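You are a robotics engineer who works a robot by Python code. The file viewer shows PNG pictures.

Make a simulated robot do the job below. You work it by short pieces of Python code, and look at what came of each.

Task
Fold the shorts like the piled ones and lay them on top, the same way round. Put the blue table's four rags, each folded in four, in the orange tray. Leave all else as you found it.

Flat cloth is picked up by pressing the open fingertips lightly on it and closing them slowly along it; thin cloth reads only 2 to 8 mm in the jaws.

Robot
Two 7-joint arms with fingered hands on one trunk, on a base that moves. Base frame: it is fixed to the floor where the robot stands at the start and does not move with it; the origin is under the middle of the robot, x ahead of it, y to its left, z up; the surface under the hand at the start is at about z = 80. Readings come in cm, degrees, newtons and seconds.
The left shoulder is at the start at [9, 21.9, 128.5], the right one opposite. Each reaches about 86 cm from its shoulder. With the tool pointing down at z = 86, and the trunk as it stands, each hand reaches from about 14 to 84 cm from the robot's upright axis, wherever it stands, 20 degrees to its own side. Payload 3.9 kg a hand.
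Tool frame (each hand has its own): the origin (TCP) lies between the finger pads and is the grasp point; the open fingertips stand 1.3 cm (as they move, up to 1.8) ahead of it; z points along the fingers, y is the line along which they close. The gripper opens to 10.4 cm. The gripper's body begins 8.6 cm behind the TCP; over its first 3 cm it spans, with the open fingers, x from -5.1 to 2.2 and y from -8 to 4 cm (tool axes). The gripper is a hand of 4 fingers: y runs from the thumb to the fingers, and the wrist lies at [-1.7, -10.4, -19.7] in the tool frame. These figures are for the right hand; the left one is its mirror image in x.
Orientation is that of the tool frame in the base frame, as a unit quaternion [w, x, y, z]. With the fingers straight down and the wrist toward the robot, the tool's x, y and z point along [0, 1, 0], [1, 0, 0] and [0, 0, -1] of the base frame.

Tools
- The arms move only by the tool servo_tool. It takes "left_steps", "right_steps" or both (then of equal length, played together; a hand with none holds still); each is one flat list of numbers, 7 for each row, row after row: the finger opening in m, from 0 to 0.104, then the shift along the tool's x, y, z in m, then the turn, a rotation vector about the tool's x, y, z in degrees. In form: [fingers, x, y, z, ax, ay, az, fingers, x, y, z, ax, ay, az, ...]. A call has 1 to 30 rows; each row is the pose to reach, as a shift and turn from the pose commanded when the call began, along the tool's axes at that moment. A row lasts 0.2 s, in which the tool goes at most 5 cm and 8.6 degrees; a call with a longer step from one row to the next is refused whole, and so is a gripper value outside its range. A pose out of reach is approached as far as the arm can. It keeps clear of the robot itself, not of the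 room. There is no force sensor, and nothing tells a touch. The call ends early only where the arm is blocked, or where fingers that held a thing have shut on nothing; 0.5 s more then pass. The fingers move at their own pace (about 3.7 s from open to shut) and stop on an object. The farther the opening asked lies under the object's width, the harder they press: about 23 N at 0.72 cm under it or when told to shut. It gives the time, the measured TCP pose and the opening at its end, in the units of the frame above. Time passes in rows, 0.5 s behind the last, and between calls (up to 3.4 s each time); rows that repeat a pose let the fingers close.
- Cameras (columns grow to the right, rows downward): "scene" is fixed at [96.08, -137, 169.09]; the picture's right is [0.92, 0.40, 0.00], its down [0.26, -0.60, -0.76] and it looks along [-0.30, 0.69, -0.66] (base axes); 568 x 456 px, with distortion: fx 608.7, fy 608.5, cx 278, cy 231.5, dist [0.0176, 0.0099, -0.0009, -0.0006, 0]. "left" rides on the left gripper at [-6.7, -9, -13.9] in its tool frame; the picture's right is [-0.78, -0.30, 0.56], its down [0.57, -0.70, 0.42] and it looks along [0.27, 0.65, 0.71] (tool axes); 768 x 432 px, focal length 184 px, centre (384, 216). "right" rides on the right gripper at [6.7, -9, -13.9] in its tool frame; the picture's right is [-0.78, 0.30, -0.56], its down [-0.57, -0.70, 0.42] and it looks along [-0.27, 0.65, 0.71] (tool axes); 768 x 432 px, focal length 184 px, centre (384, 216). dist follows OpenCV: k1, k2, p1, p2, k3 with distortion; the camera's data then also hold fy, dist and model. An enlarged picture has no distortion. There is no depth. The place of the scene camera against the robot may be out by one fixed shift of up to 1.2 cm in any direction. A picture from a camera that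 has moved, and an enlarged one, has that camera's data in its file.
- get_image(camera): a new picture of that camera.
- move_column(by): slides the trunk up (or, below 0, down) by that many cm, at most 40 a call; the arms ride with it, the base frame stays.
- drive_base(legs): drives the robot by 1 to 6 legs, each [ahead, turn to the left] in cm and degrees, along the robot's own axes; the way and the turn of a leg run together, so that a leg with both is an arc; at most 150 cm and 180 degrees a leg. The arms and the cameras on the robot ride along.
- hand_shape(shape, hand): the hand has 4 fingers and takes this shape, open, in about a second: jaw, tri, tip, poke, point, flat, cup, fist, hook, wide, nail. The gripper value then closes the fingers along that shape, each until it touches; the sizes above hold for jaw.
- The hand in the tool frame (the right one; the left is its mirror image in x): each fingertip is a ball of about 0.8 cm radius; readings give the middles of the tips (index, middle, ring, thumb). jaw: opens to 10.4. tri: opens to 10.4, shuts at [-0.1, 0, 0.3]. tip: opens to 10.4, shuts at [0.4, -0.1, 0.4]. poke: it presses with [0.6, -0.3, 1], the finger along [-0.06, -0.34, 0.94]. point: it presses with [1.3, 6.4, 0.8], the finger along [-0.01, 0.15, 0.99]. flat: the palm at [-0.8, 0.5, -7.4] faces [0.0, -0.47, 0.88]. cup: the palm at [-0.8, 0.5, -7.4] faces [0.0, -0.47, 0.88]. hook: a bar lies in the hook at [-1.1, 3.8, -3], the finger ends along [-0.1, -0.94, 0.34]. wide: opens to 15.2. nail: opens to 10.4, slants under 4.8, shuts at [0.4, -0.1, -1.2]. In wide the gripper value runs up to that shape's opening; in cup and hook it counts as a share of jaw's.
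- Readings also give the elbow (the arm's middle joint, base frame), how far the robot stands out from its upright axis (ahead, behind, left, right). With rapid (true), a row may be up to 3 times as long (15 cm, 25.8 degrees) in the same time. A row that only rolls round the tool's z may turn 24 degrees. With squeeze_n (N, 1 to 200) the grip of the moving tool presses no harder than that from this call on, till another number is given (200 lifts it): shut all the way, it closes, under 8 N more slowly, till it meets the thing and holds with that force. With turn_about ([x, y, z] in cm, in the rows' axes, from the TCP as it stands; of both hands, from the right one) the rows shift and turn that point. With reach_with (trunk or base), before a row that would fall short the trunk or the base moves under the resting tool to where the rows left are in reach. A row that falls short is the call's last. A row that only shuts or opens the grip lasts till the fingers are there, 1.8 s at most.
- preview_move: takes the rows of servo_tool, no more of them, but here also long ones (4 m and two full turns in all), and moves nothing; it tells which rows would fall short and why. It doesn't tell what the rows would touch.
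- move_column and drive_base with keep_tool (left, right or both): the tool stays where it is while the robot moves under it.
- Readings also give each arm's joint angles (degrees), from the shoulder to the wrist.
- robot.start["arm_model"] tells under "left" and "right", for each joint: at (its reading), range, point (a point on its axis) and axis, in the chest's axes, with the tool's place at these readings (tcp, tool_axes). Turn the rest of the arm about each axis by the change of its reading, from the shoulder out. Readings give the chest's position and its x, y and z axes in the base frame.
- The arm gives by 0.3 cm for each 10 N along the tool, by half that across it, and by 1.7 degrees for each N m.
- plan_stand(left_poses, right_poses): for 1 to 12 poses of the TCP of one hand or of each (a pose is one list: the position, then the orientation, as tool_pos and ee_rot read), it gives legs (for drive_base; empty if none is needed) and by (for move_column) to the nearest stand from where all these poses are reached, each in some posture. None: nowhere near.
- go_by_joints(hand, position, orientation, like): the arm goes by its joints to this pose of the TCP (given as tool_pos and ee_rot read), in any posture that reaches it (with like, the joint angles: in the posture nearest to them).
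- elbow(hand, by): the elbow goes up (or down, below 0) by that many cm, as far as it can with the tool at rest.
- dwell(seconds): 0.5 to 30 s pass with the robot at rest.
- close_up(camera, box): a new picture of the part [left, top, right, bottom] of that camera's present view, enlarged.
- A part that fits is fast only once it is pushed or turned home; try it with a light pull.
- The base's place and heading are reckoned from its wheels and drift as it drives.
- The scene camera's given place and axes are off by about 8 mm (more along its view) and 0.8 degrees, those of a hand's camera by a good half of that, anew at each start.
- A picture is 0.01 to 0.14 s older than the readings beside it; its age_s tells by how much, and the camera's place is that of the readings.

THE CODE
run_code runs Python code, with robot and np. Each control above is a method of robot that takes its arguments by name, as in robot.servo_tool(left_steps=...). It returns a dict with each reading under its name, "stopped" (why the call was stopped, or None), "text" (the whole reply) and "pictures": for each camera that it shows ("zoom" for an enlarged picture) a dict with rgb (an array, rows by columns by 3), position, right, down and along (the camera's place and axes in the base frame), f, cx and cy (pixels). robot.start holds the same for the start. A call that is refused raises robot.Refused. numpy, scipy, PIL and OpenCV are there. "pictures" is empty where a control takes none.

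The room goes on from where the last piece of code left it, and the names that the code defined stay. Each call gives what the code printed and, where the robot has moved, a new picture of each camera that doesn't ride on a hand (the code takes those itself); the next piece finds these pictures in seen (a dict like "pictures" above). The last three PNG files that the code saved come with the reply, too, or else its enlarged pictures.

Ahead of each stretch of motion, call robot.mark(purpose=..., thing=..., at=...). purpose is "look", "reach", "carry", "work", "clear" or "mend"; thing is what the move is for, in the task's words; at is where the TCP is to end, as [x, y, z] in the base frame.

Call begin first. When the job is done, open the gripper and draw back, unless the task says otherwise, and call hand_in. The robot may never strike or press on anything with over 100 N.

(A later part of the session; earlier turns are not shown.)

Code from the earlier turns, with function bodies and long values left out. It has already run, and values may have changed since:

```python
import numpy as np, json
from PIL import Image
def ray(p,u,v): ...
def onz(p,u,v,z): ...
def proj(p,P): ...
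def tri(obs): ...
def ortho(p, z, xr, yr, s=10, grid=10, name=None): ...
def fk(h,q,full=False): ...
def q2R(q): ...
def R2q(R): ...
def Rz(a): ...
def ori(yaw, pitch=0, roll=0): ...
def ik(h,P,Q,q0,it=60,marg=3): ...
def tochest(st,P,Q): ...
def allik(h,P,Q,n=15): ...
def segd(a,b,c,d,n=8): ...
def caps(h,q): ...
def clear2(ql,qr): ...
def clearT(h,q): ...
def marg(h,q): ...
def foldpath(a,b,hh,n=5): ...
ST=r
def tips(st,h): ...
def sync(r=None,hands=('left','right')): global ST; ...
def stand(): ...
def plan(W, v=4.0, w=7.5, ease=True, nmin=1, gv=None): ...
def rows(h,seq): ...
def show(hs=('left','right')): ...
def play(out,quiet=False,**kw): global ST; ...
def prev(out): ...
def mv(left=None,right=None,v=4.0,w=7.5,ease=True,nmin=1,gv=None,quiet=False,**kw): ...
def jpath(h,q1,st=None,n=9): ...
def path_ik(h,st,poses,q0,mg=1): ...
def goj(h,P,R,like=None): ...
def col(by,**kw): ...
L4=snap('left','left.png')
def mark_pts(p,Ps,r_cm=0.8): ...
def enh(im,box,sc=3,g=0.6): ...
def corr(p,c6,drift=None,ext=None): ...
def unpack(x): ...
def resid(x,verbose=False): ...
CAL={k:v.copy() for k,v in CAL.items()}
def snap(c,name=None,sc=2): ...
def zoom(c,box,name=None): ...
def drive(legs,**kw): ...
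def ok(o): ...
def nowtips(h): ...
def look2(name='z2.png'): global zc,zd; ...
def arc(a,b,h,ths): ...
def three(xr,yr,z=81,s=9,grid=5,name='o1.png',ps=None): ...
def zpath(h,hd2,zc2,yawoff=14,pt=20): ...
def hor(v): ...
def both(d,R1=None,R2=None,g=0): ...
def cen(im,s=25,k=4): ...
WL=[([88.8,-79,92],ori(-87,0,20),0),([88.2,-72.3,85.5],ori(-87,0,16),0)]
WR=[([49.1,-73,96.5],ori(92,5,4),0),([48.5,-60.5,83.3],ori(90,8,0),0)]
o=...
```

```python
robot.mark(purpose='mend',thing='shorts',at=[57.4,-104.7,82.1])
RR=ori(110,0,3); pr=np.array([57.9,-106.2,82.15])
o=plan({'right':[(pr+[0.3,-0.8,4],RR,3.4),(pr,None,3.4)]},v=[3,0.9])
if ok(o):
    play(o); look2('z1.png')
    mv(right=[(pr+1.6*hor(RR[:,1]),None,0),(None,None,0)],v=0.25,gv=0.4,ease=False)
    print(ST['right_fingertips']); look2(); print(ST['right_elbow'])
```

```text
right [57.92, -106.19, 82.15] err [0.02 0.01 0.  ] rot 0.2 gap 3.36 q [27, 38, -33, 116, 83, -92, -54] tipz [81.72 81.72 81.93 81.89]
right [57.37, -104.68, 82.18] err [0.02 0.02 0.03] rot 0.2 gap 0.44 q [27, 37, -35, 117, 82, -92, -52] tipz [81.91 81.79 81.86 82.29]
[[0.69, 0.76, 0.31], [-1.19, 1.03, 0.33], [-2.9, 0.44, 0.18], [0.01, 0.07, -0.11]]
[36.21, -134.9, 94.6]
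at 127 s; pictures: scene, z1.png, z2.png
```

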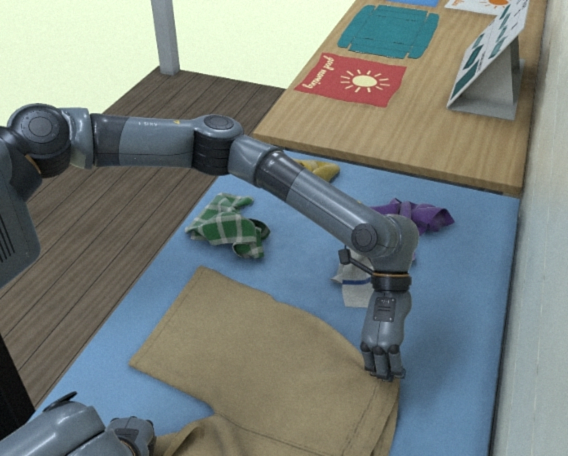

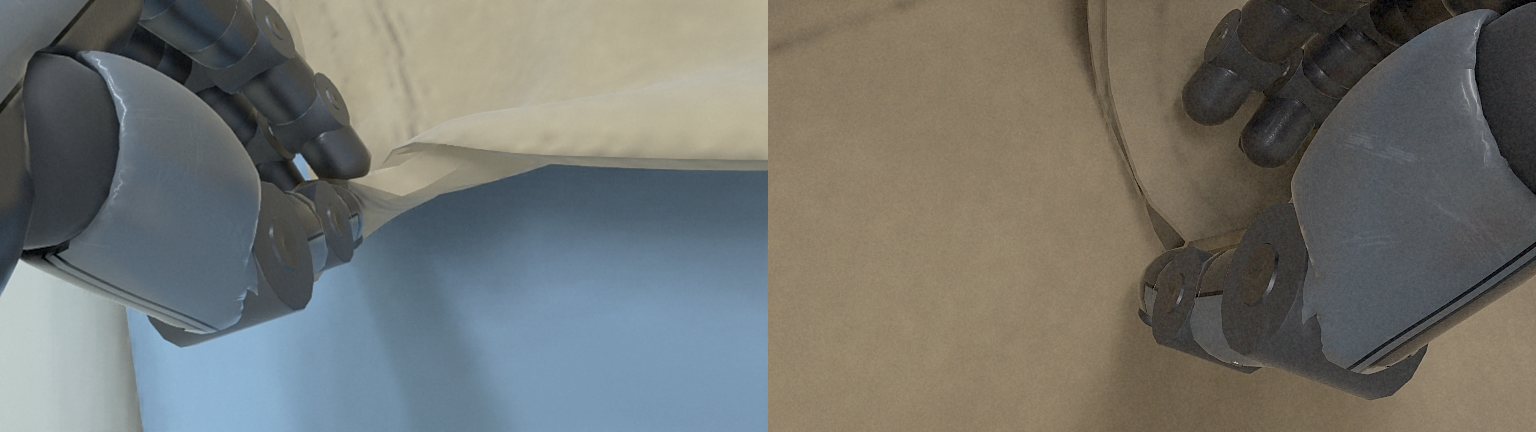

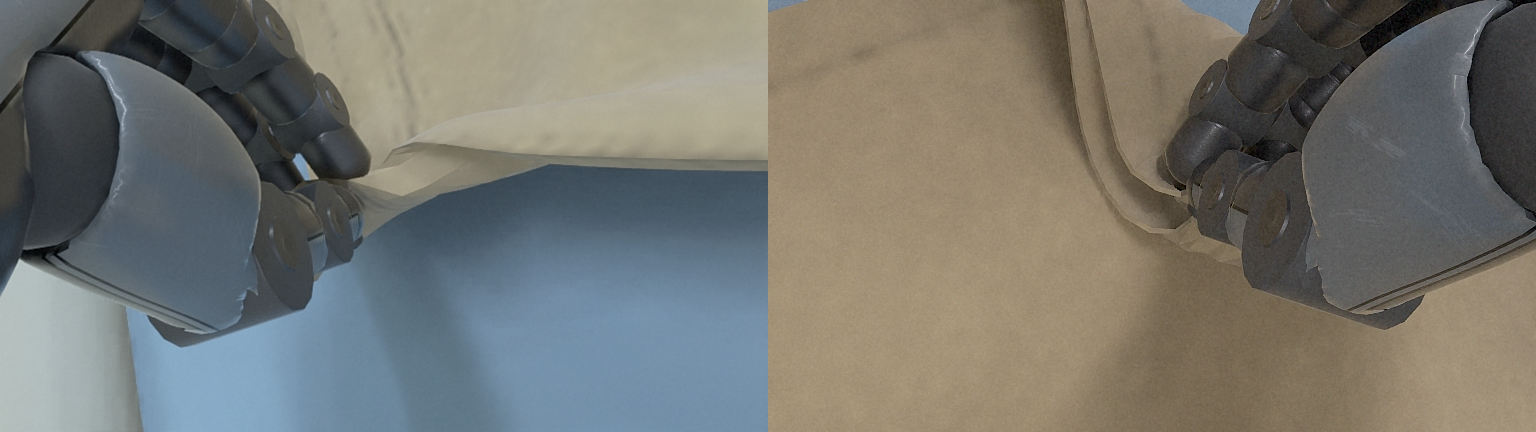

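```python
robot.mark(purpose='mend',thing='shorts',at=[47,-95,83])
o=plan({'right':[([55.5,-103.3,86.5],None,0),([51,-99,87],ori(110,5,6),0),([47,-95,83.2],ori(110,12,6),0),([46.7,-94.2,83.4],None,2.8),([46.5,-93.5,88],None,3),([60,-114,95],ori(60,0,8),3)]},v=[2,2,2,1,2.5,4],gv=0.55)
if ok(o):
    play(o); R6=snap('right','right.png');S6=snap('scene');L6=snap('left'); three((35,100),(-130,-70),z=81,s=8)
```

```text
right [60.02, -113.98, 94.99] err [ 0.02  0.02 -0.01] rot 0.3 gap 2.84 q [19, 42, -7, 132, 78, -94, -8] tipz [94.7  94.43 94.45 94.73]
at 133 s; pictures: scene, right.png, o1.png
```

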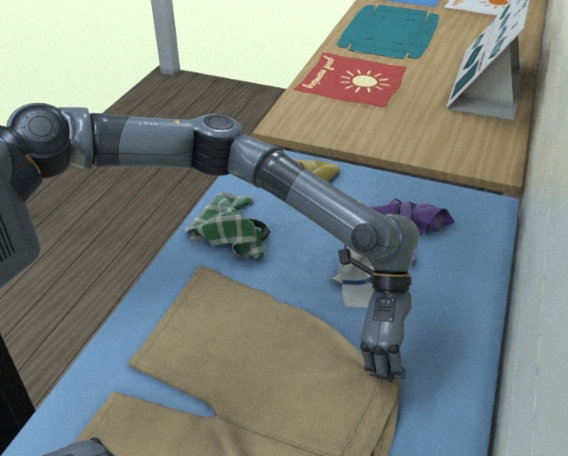

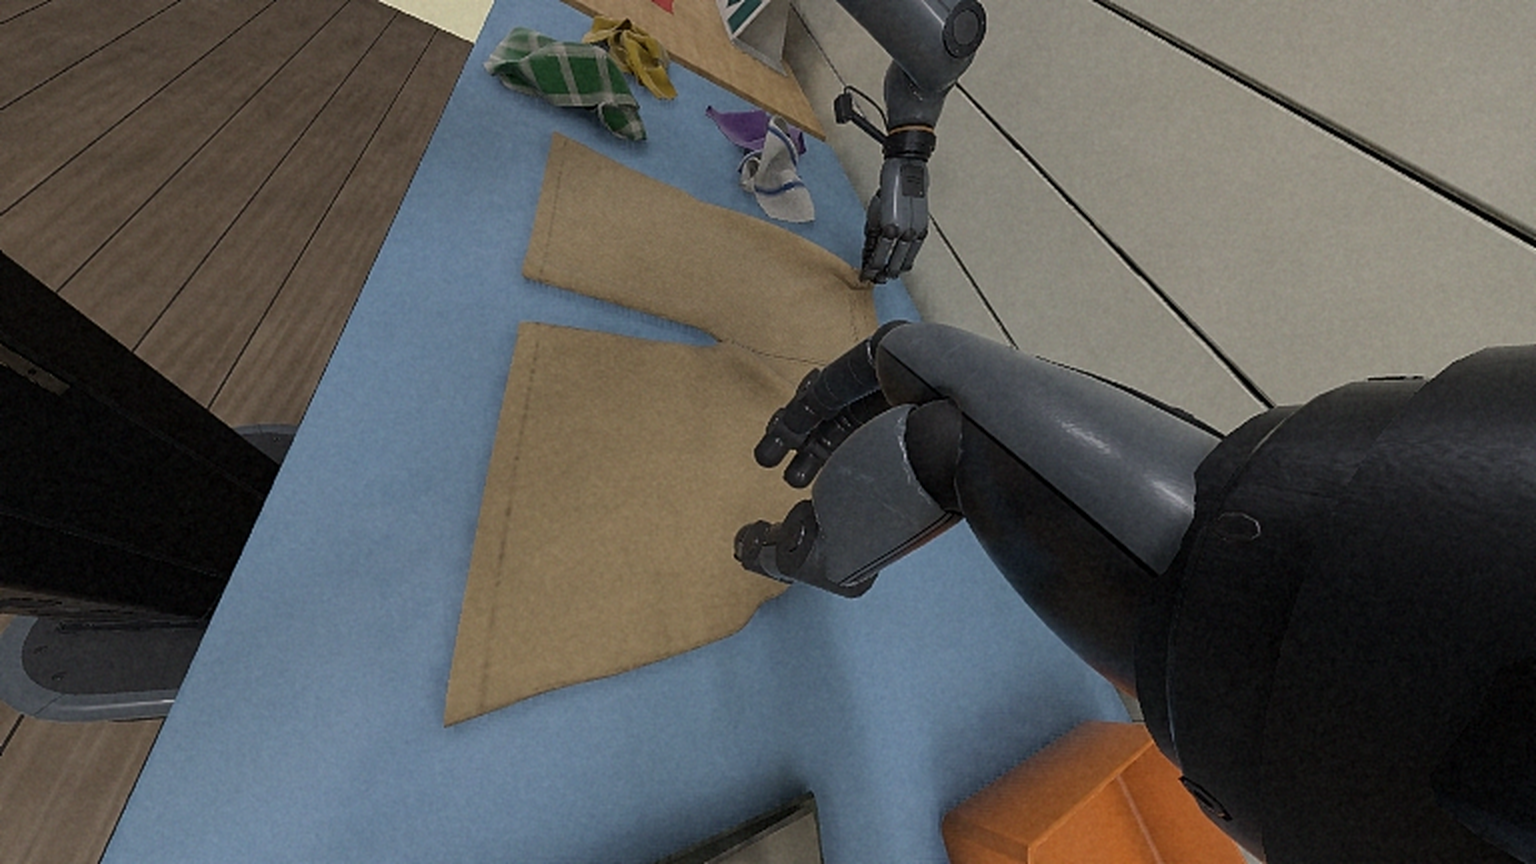

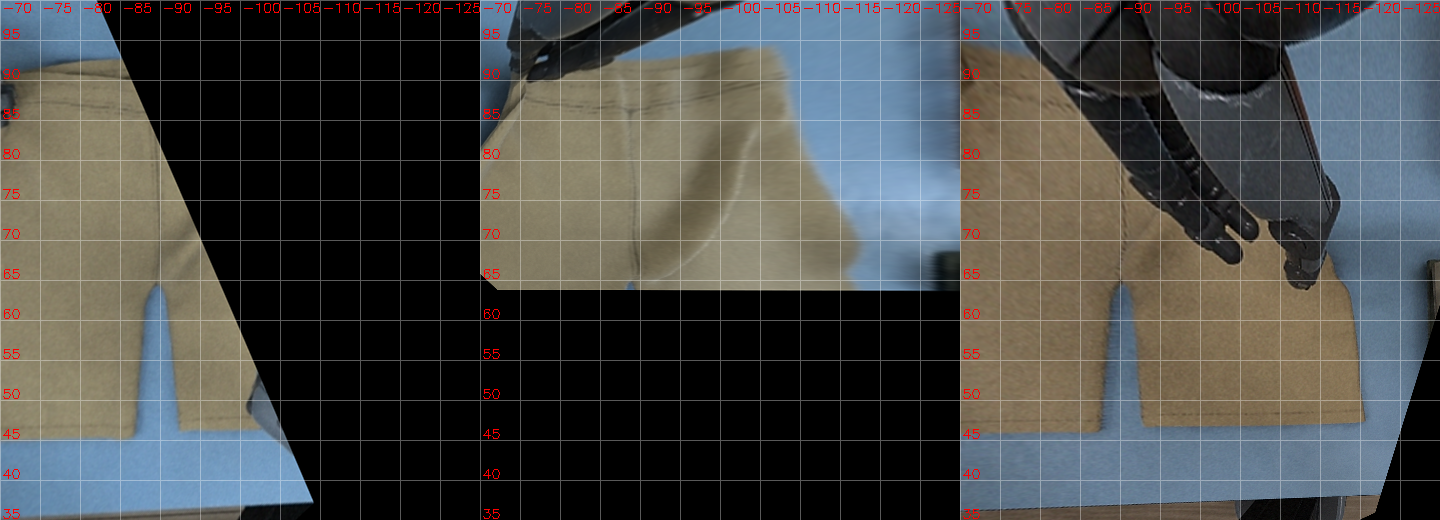

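```python
z=zoom('left',[335,0,515,170]); Image.fromarray(enh(z['rgb'],[100,0,668,432],2,0.9)).save('z1.png')
Image.fromarray(ortho(z,81,(60,100),(-125,-80),s=16,grid=5)).save('o1.png')
```

```text
at 133 s; pictures: z1.png, o1.png
```

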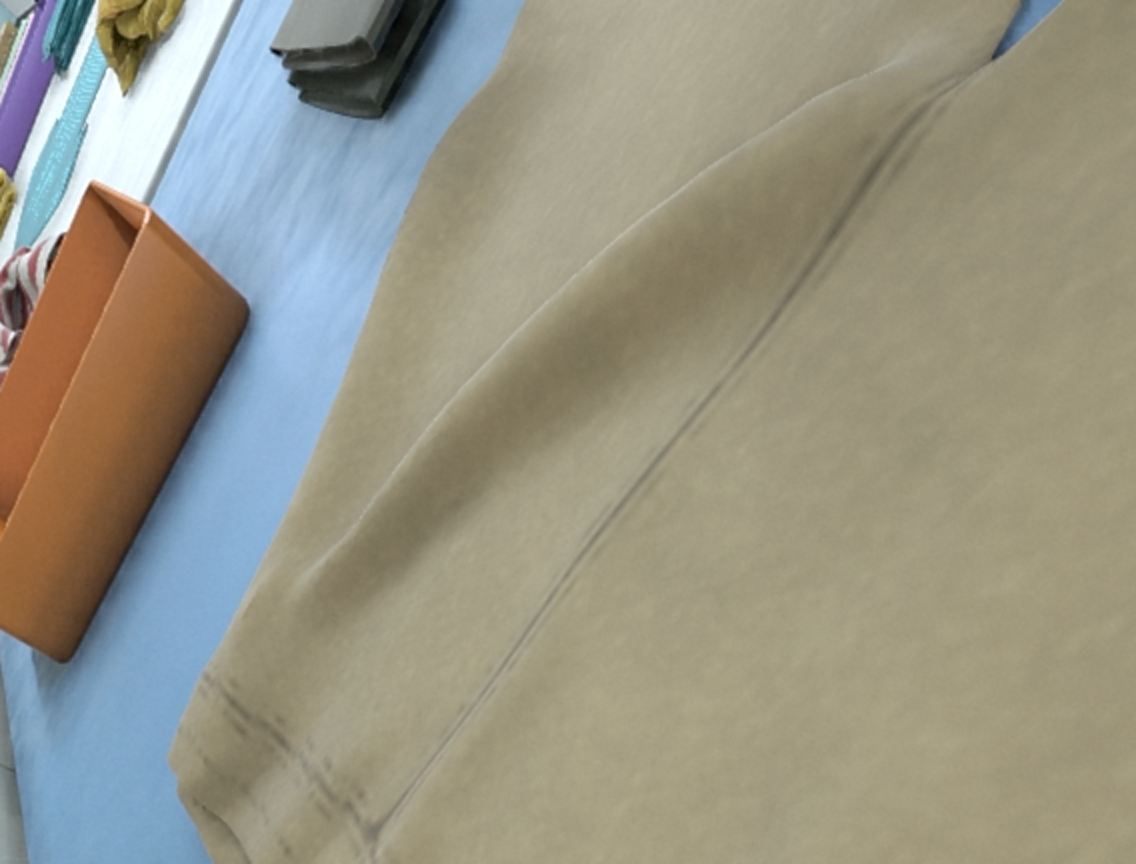

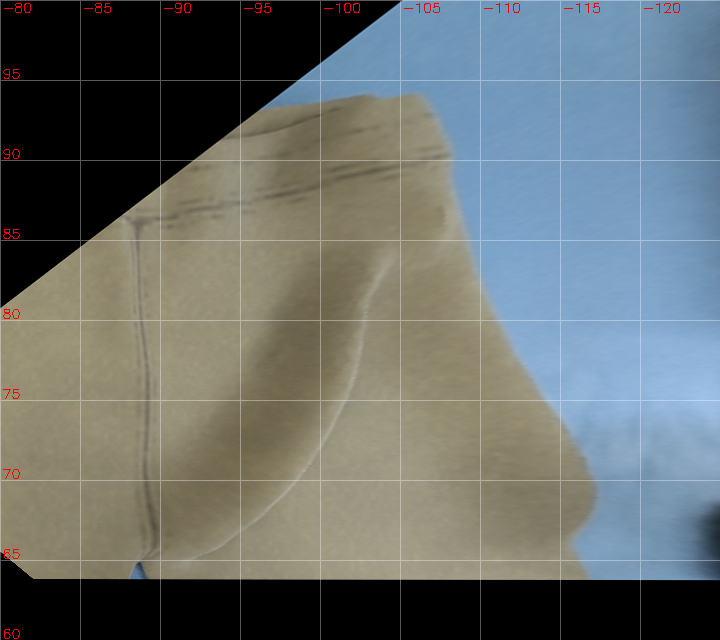

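```python
robot.mark(purpose='mend',thing='shorts',at=[77,-110.5,81.7])
RR=ori(70,0,3)
o=plan({'right':[([76,-106,86],RR,2.8),([77,-105.5,81.7],None,2.8),([77,-107,81.6],None,2.8),([77,-110.0,81.6],None,2.8),([76.5,-110.5,85],None,2.8),([66,-104,93],ori(75,0,5),3.2)]},v=[4,1.3,0.7,0.9,2,3.5])
if ok(o):
    play(o); R6=snap('right','right.png');S6=snap('scene');L6=snap('left'); three((35,100),(-130,-70),z=81,s=8)
    z=zoom('left',[335,0,515,170]); Image.fromarray(enh(z['rgb'],[100,0,668,432],2,0.9)).save('z1.png')
```

```text
right [65.97, -104.02, 93.03] err [-0.03 -0.02  0.03] rot 0.2 gap 2.96 q [36, 33, -26, 115, 74, -90, -18] tipz [92.73 92.5  92.67 92.75]
at 138 s; pictures: scene, right.png, o1.png, z1.png
```

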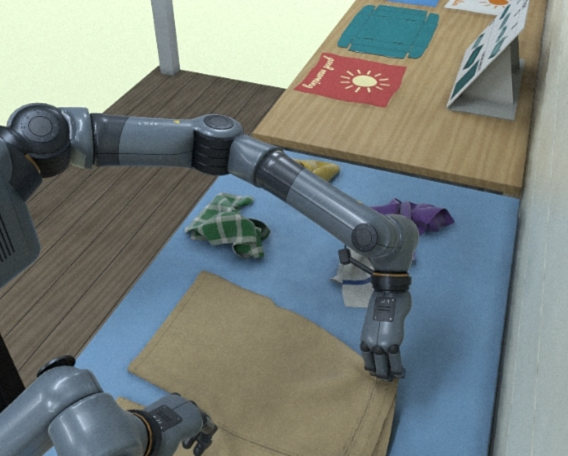

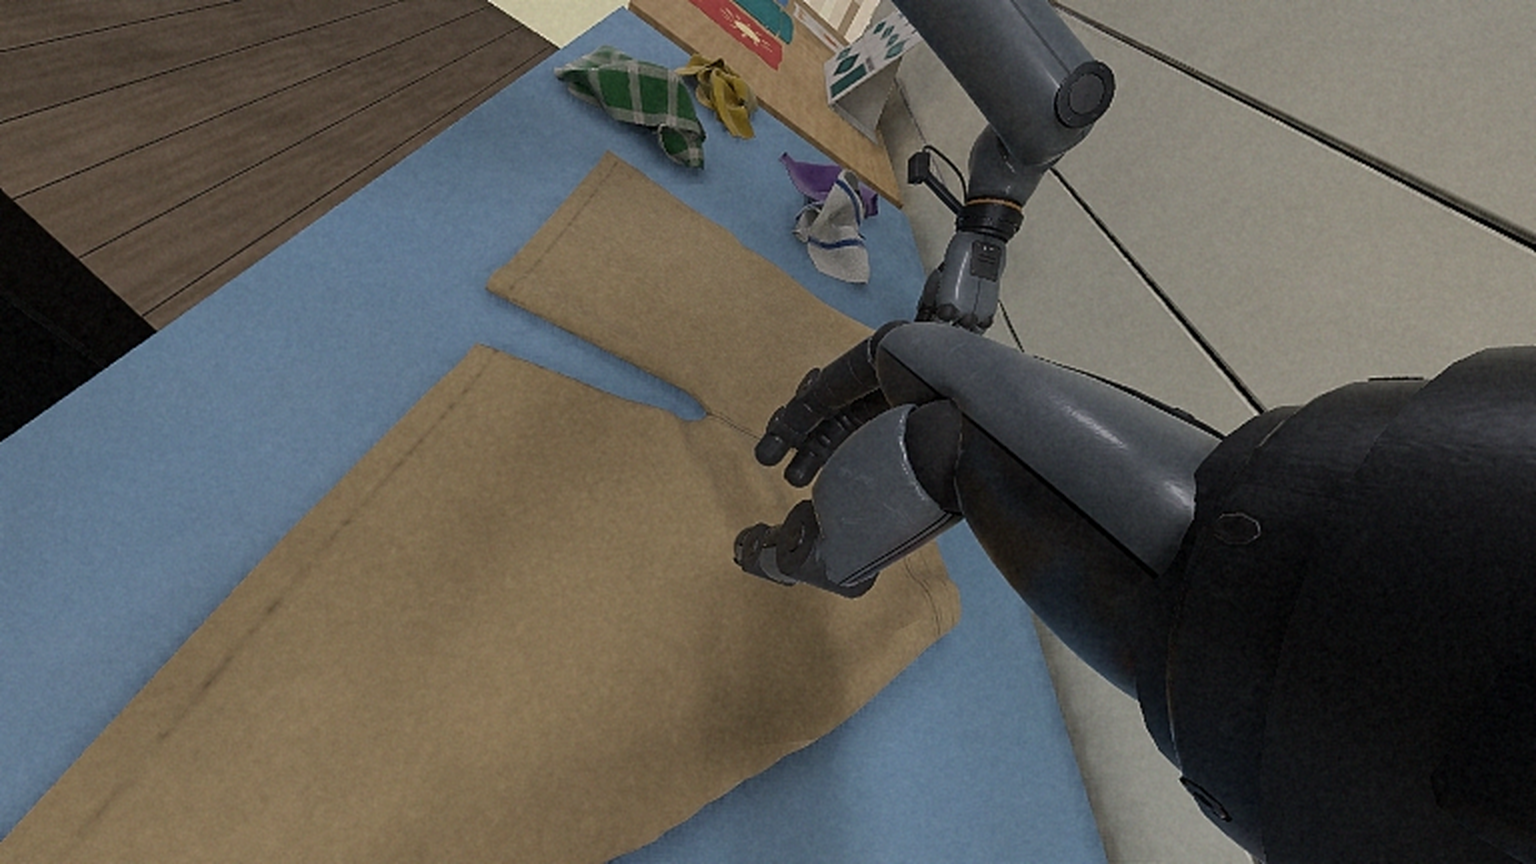

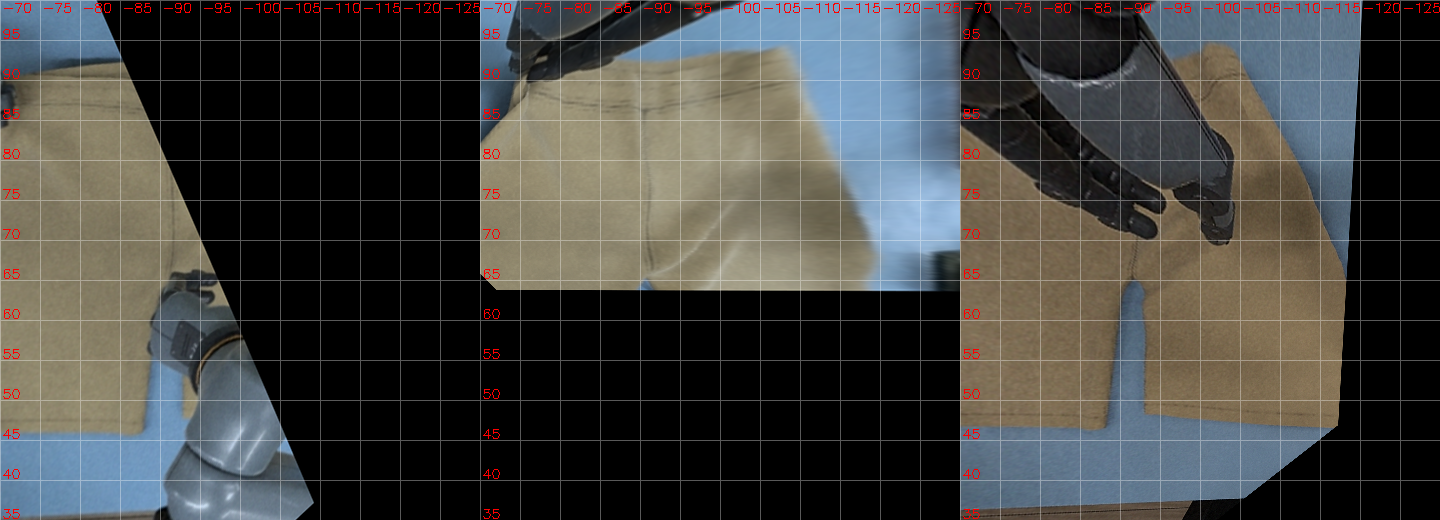

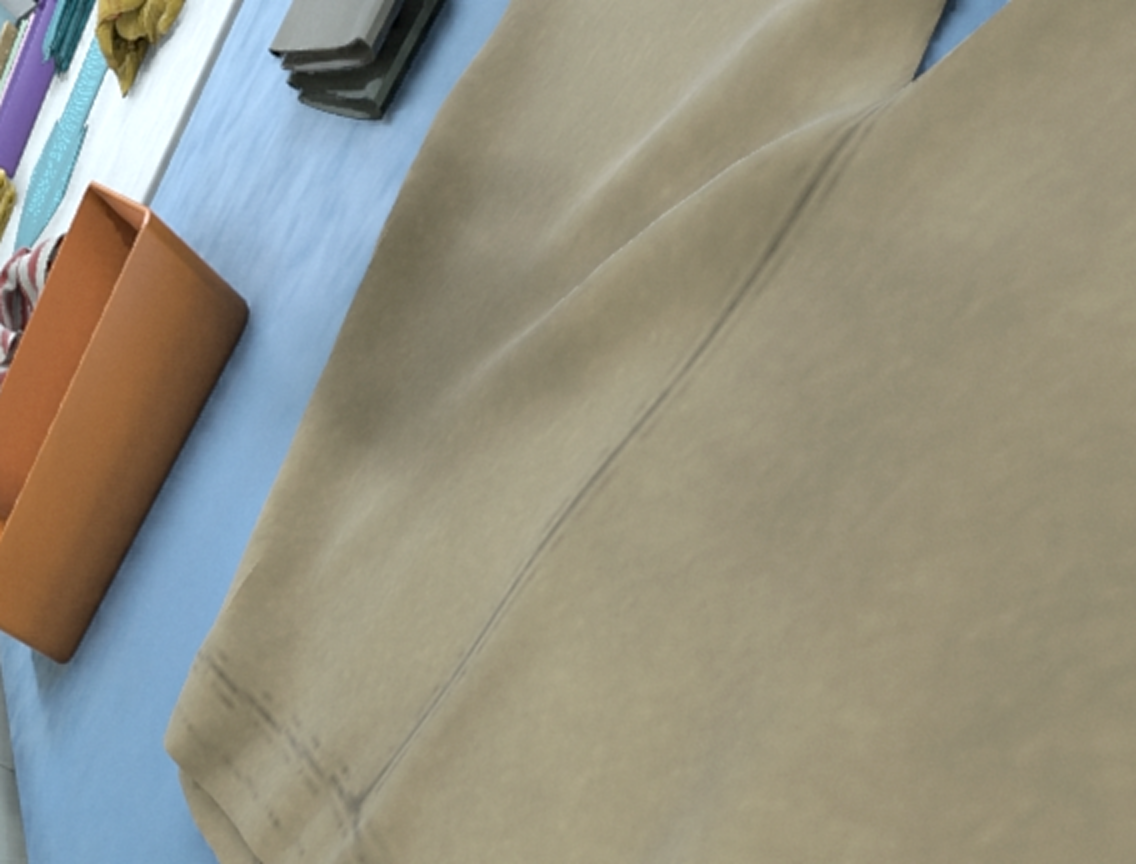

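```python
zr_=zoom('right',[400,250,500,390]); Image.fromarray(enh(zr_['rgb'],[150,0,620,432],2,0.7)).save('z2.png')
print(tri([(z,100+200/2,652/2),(R6,940/2,638/2)]),tri([(z,100+167/2,745/2),(R6,960/2,620/2)]),tri([(z,100+182/2,770/2),(R6,957/2,590/2)]))
```

```text
(array([  89.11130827, -106.19218887,   82.28224865]), [0.06218094945776519, 0.06218094945774564]) (array([  92.82093544, -104.25923599,   81.982872  ]), [0.03174147391317936, 0.03174147391315526]) (array([  92.63163134, -101.63647064,   82.09079986]), [0.2468378803526252, 0.24683788035264276])
at 138 s; pictures: z2.png
```

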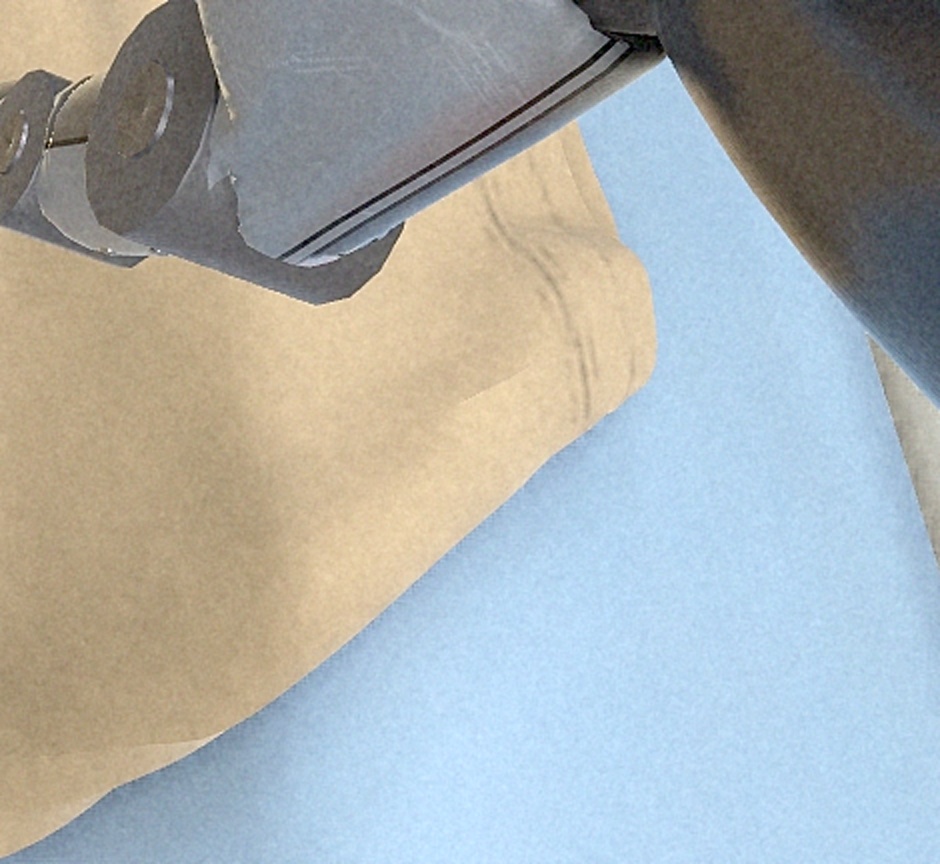

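```python
hc=onz(S6,203,270.5,80.9); print(hc,onz(R6,610/2,151/2,81.2),onz(S6,240,287,80.9))
robot.mark(purpose='reach',thing='shorts',at=[48,-62,84])
RR=ori(88,0,0)
o=plan({'right':[([54,-76,91],RR,3.2),([47.8,-61.8,85],RR,3.2)]},v=4)
if ok(o):
    play(o); R6=snap('right','right.png'); Image.fromarray(ortho(R6,81.2,(35,65),(-80,-50),s=16,grid=5)).save('o1.png')
```

```text
[ 46.03792917 -60.21775397  80.9       ] [ 47.12331839 -60.92069323  81.2       ] [ 55.23755719 -61.4596749   80.9       ]
right [47.76, -61.81, 84.98] err [-0.04 -0.01 -0.02] rot 0.1 gap 2.96 q [79, -9, -83, 85, 60, -49, 22] tipz [84.6  84.54 84.89 84.7 ]
at 141 s; pictures: scene, right.png, o1.png
```

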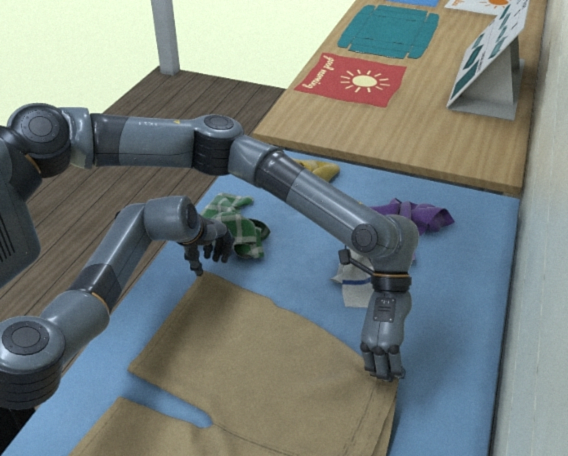

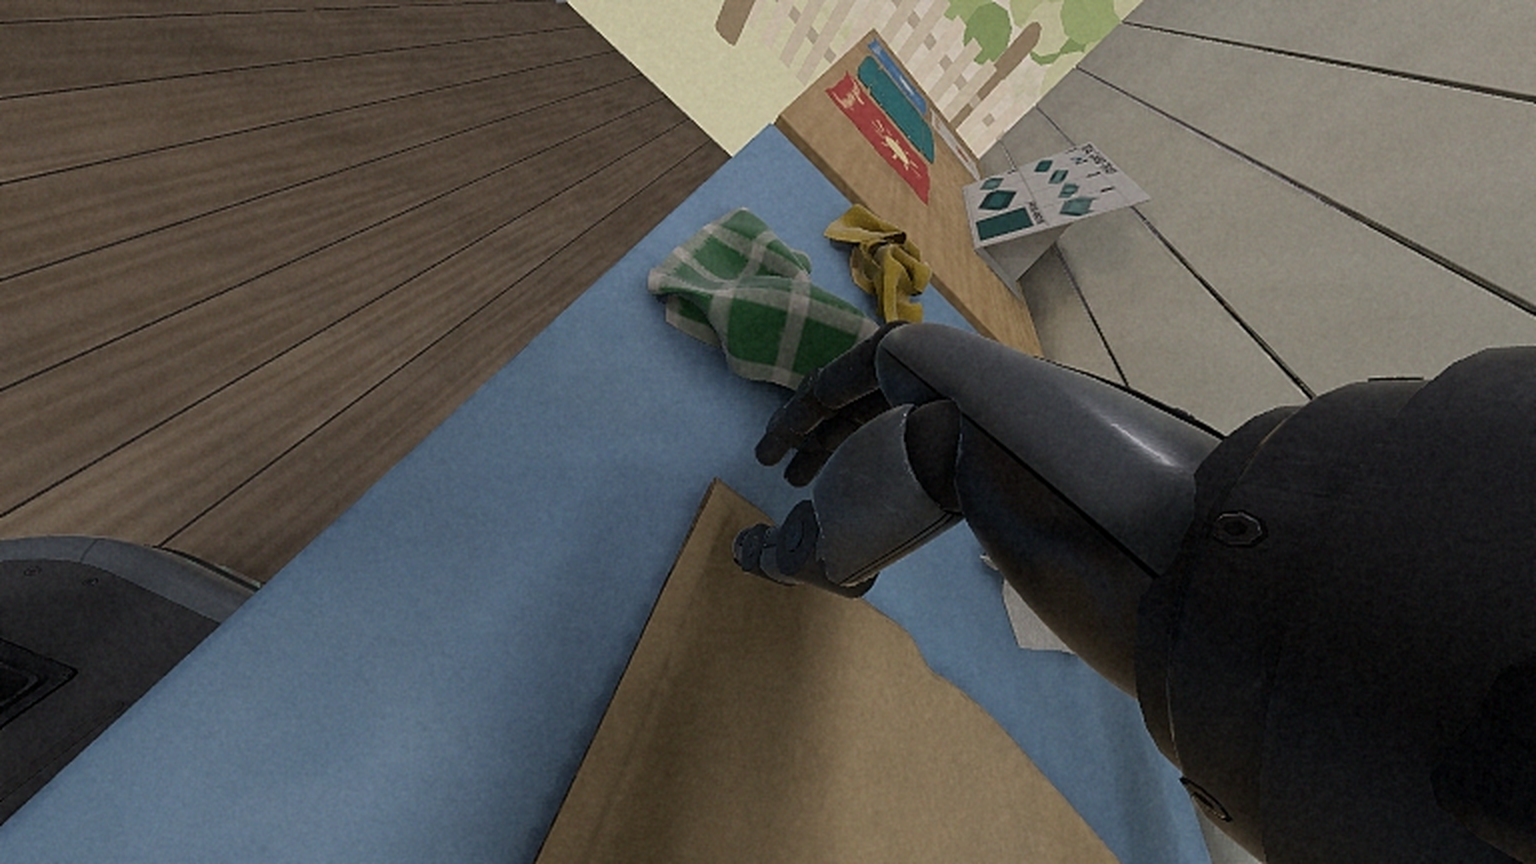

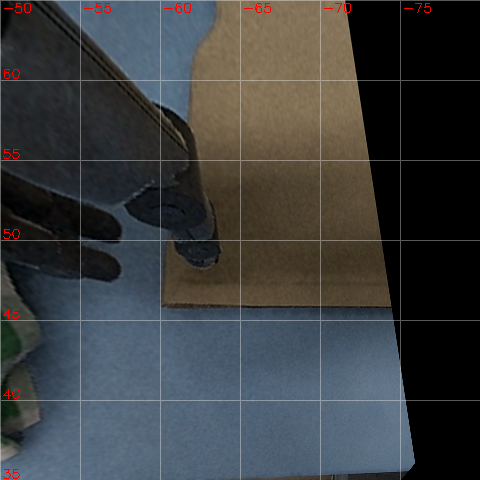

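```python
pr=np.array([48.8,-61.6,81.3])
mv(right=[(pr+[0,0,1.5],None,3.2),(pr,None,3.2)],v=1.0)
mv(right=[(pr-1.5*hor(RR[:,1]),None,0),(None,None,0)],v=0.25,gv=0.4,ease=False)
robot.mark(purpose='mend',thing='shorts',at=[85.5,-65,90.5])
good=None
for pt in (5,15,25):
    o=plan({'left':[([87.6,-72,88],None,0),([85.5,-64.5,90.5],ori(-87,0,10),0)],'right':[([48.3,-65,92],ori(88,pt/2,0),0),([46.0,-59,99],ori(88,pt,0),0)]},v=[2.2,1.2])
    if ok(o): good=o;break
if good and ST['right_finger_gap']>0.15:
    play(o); L6=snap('left','left.png');R6=snap('right');S6=snap('scene'); three((35,100),(-125,-55),z=81,s=7)
```

```text
right [48.68, -61.6, 81.76] err [-0.12  0.    0.46] rot 0.1 gap 3.04 q [87, -10, -92, 80, 67, -38, 25] tipz [81.38 81.32 81.68 81.41]
right [48.65, -62.89, 81.73] err [-0.1   0.21  0.43] rot 0.4 gap 0.52 q [86, -7, -93, 84, 64, -37, 27] tipz [81.36 81.44 81.59 81.73]
left [85.47, -64.56, 90.47] err [-0.03 -0.06 -0.03] rot 0.1 gap 0.56 q [82, 67, -91, 57, 145, -66, -93] tipz [89.87 90.32 90.96 90.5 ]
right [45.97, -58.98, 99.0] err [-0.03  0.02  0.  ] rot 0.2 gap 0.48 q [107, -2, -79, 91, 79, -41, 31] tipz [98.72 98.8  99.05 98.97]
at 150 s; pictures: scene, left.png, o1.png
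```

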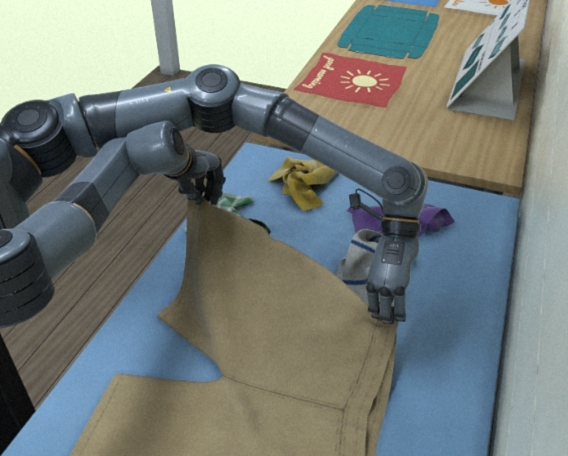

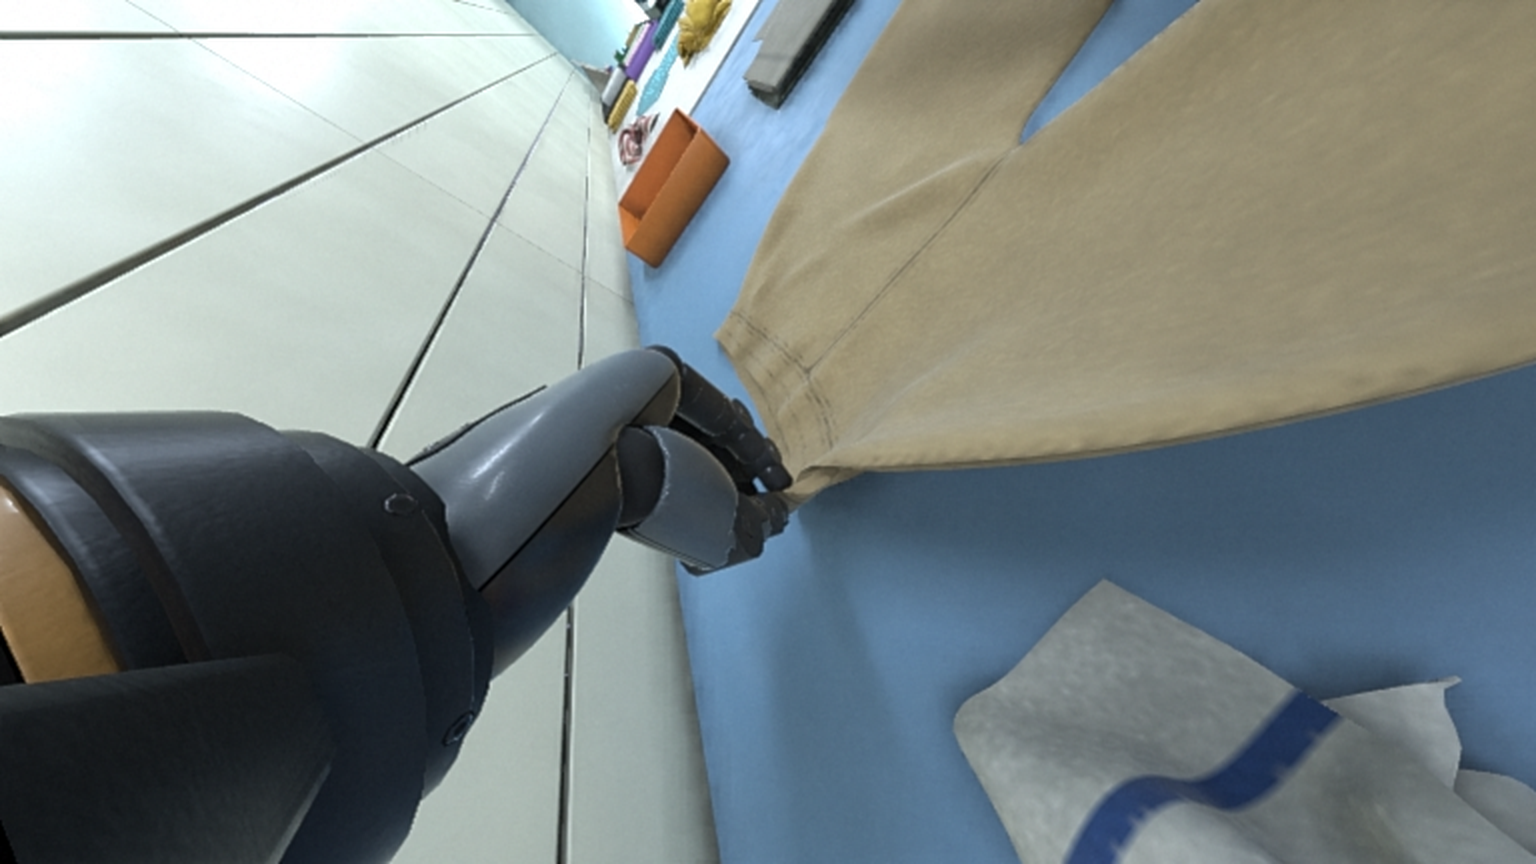

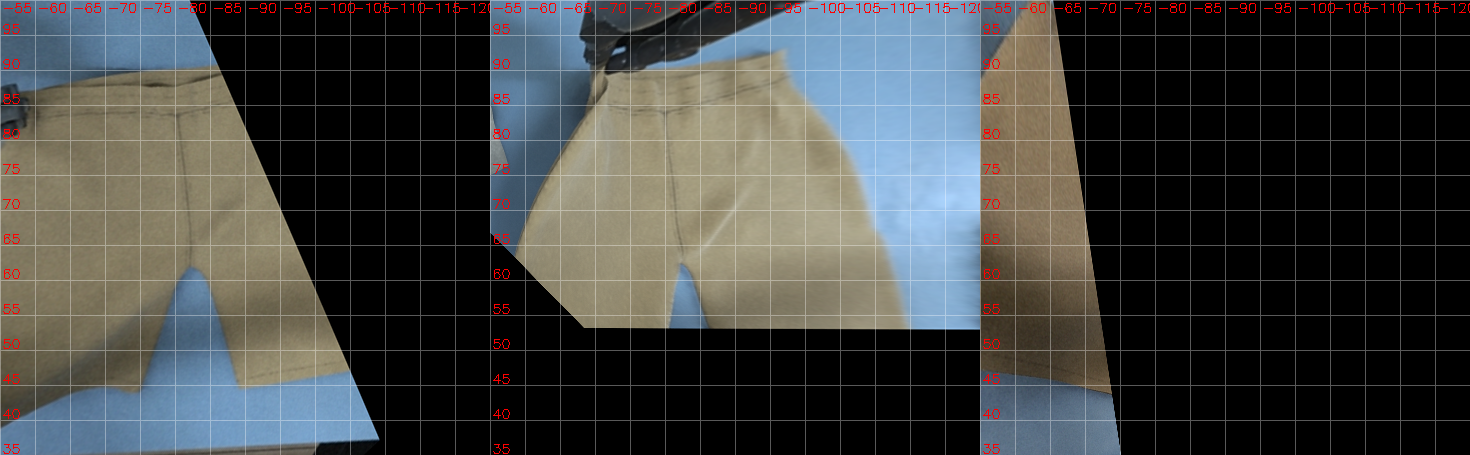

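```python
z=zoom('left',[340,0,530,200]); Image.fromarray(enh(z['rgb'],[150,0,620,432],2,0.9)).save('z1.png')
Image.fromarray(np.hstack([ortho(z,81,(50,100),(-120,-70),s=14,grid=5),ortho(corr(L4,CAL['left']),81,(48,98),(-129,-79),s=14,grid=5)])).save('o1.png')
```

```text
at 150 s; pictures: z1.png, o1.png
```

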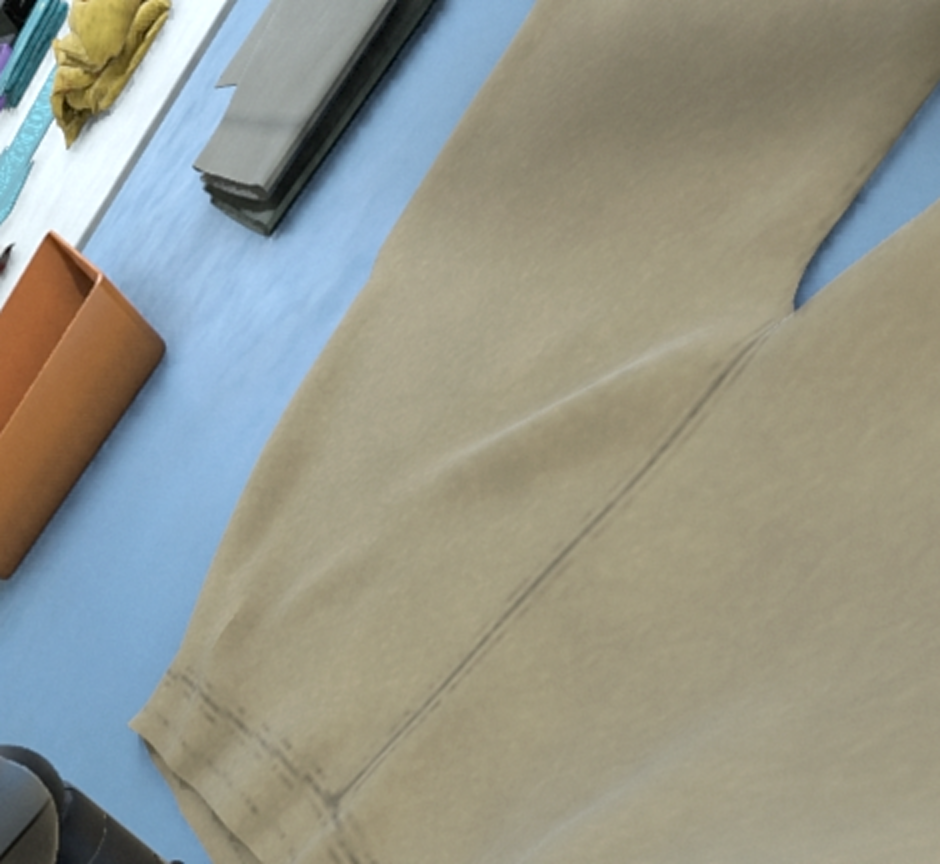

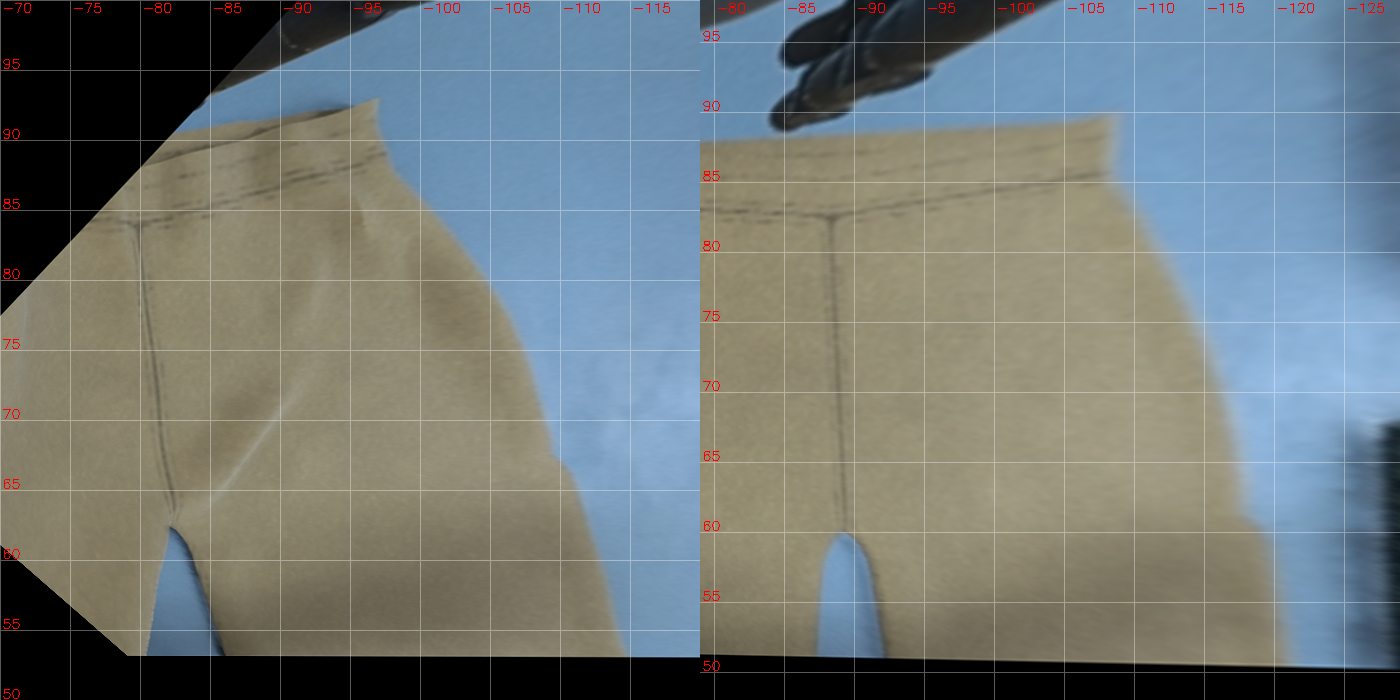

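```python
robot.mark(purpose='work',thing='shorts',at=[90.2,-95,83])
good=None
for rl in (18,26,10):
    WL=[([86.4,-71,93],ori(-85,0,14),0),([87.9,-80,94],ori(-83,-3,18),0),([89.3,-89.5,91],ori(-81,-6,20),0),([90.3,-95.8,85.6],ori(-80,-10,22),0),([90.2,-94.9,83.0],ori(-80,-12,22),0)]
    WR=[([46.8,-70,100],ori(90,5,rl*.3),0),([48.3,-85,99],ori(93,8,rl*.8),0),([50.0,-102,94],ori(95,14,rl),0),([51.4,-113.3,85.9],ori(98,20,rl*.4),0),([51.3,-112.4,82.9],ori(99,24,2),0)]
    o=plan({'left':WL,'right':WR},v=[2.8,2.8,2.8,2.5,1.2])
    if ok(o): good=o;break
if good:
    play(o); L6=snap('left','left.png');R6=snap('right','right.png');S6=snap('scene'); three((35,100),(-125,-70),z=81.2,s=9)
```

```text
left [90.14, -95.04, 83.08] err [-0.06 -0.14  0.08] rot 0.2 gap 0.36 q [93, 33, -110, 66, 112, -29, -40] tipz [82.13 82.94 84.07 83.16]
right [51.25, -112.41, 82.95] err [-0.05 -0.01  0.05] rot 0.3 gap 0.48 q [36, 82, -55, 122, 140, -53, -86] tipz [83.08 83.04 83.07 82.86]
at 156 s; pictures: scene, left.png, right.png, o1.png
```

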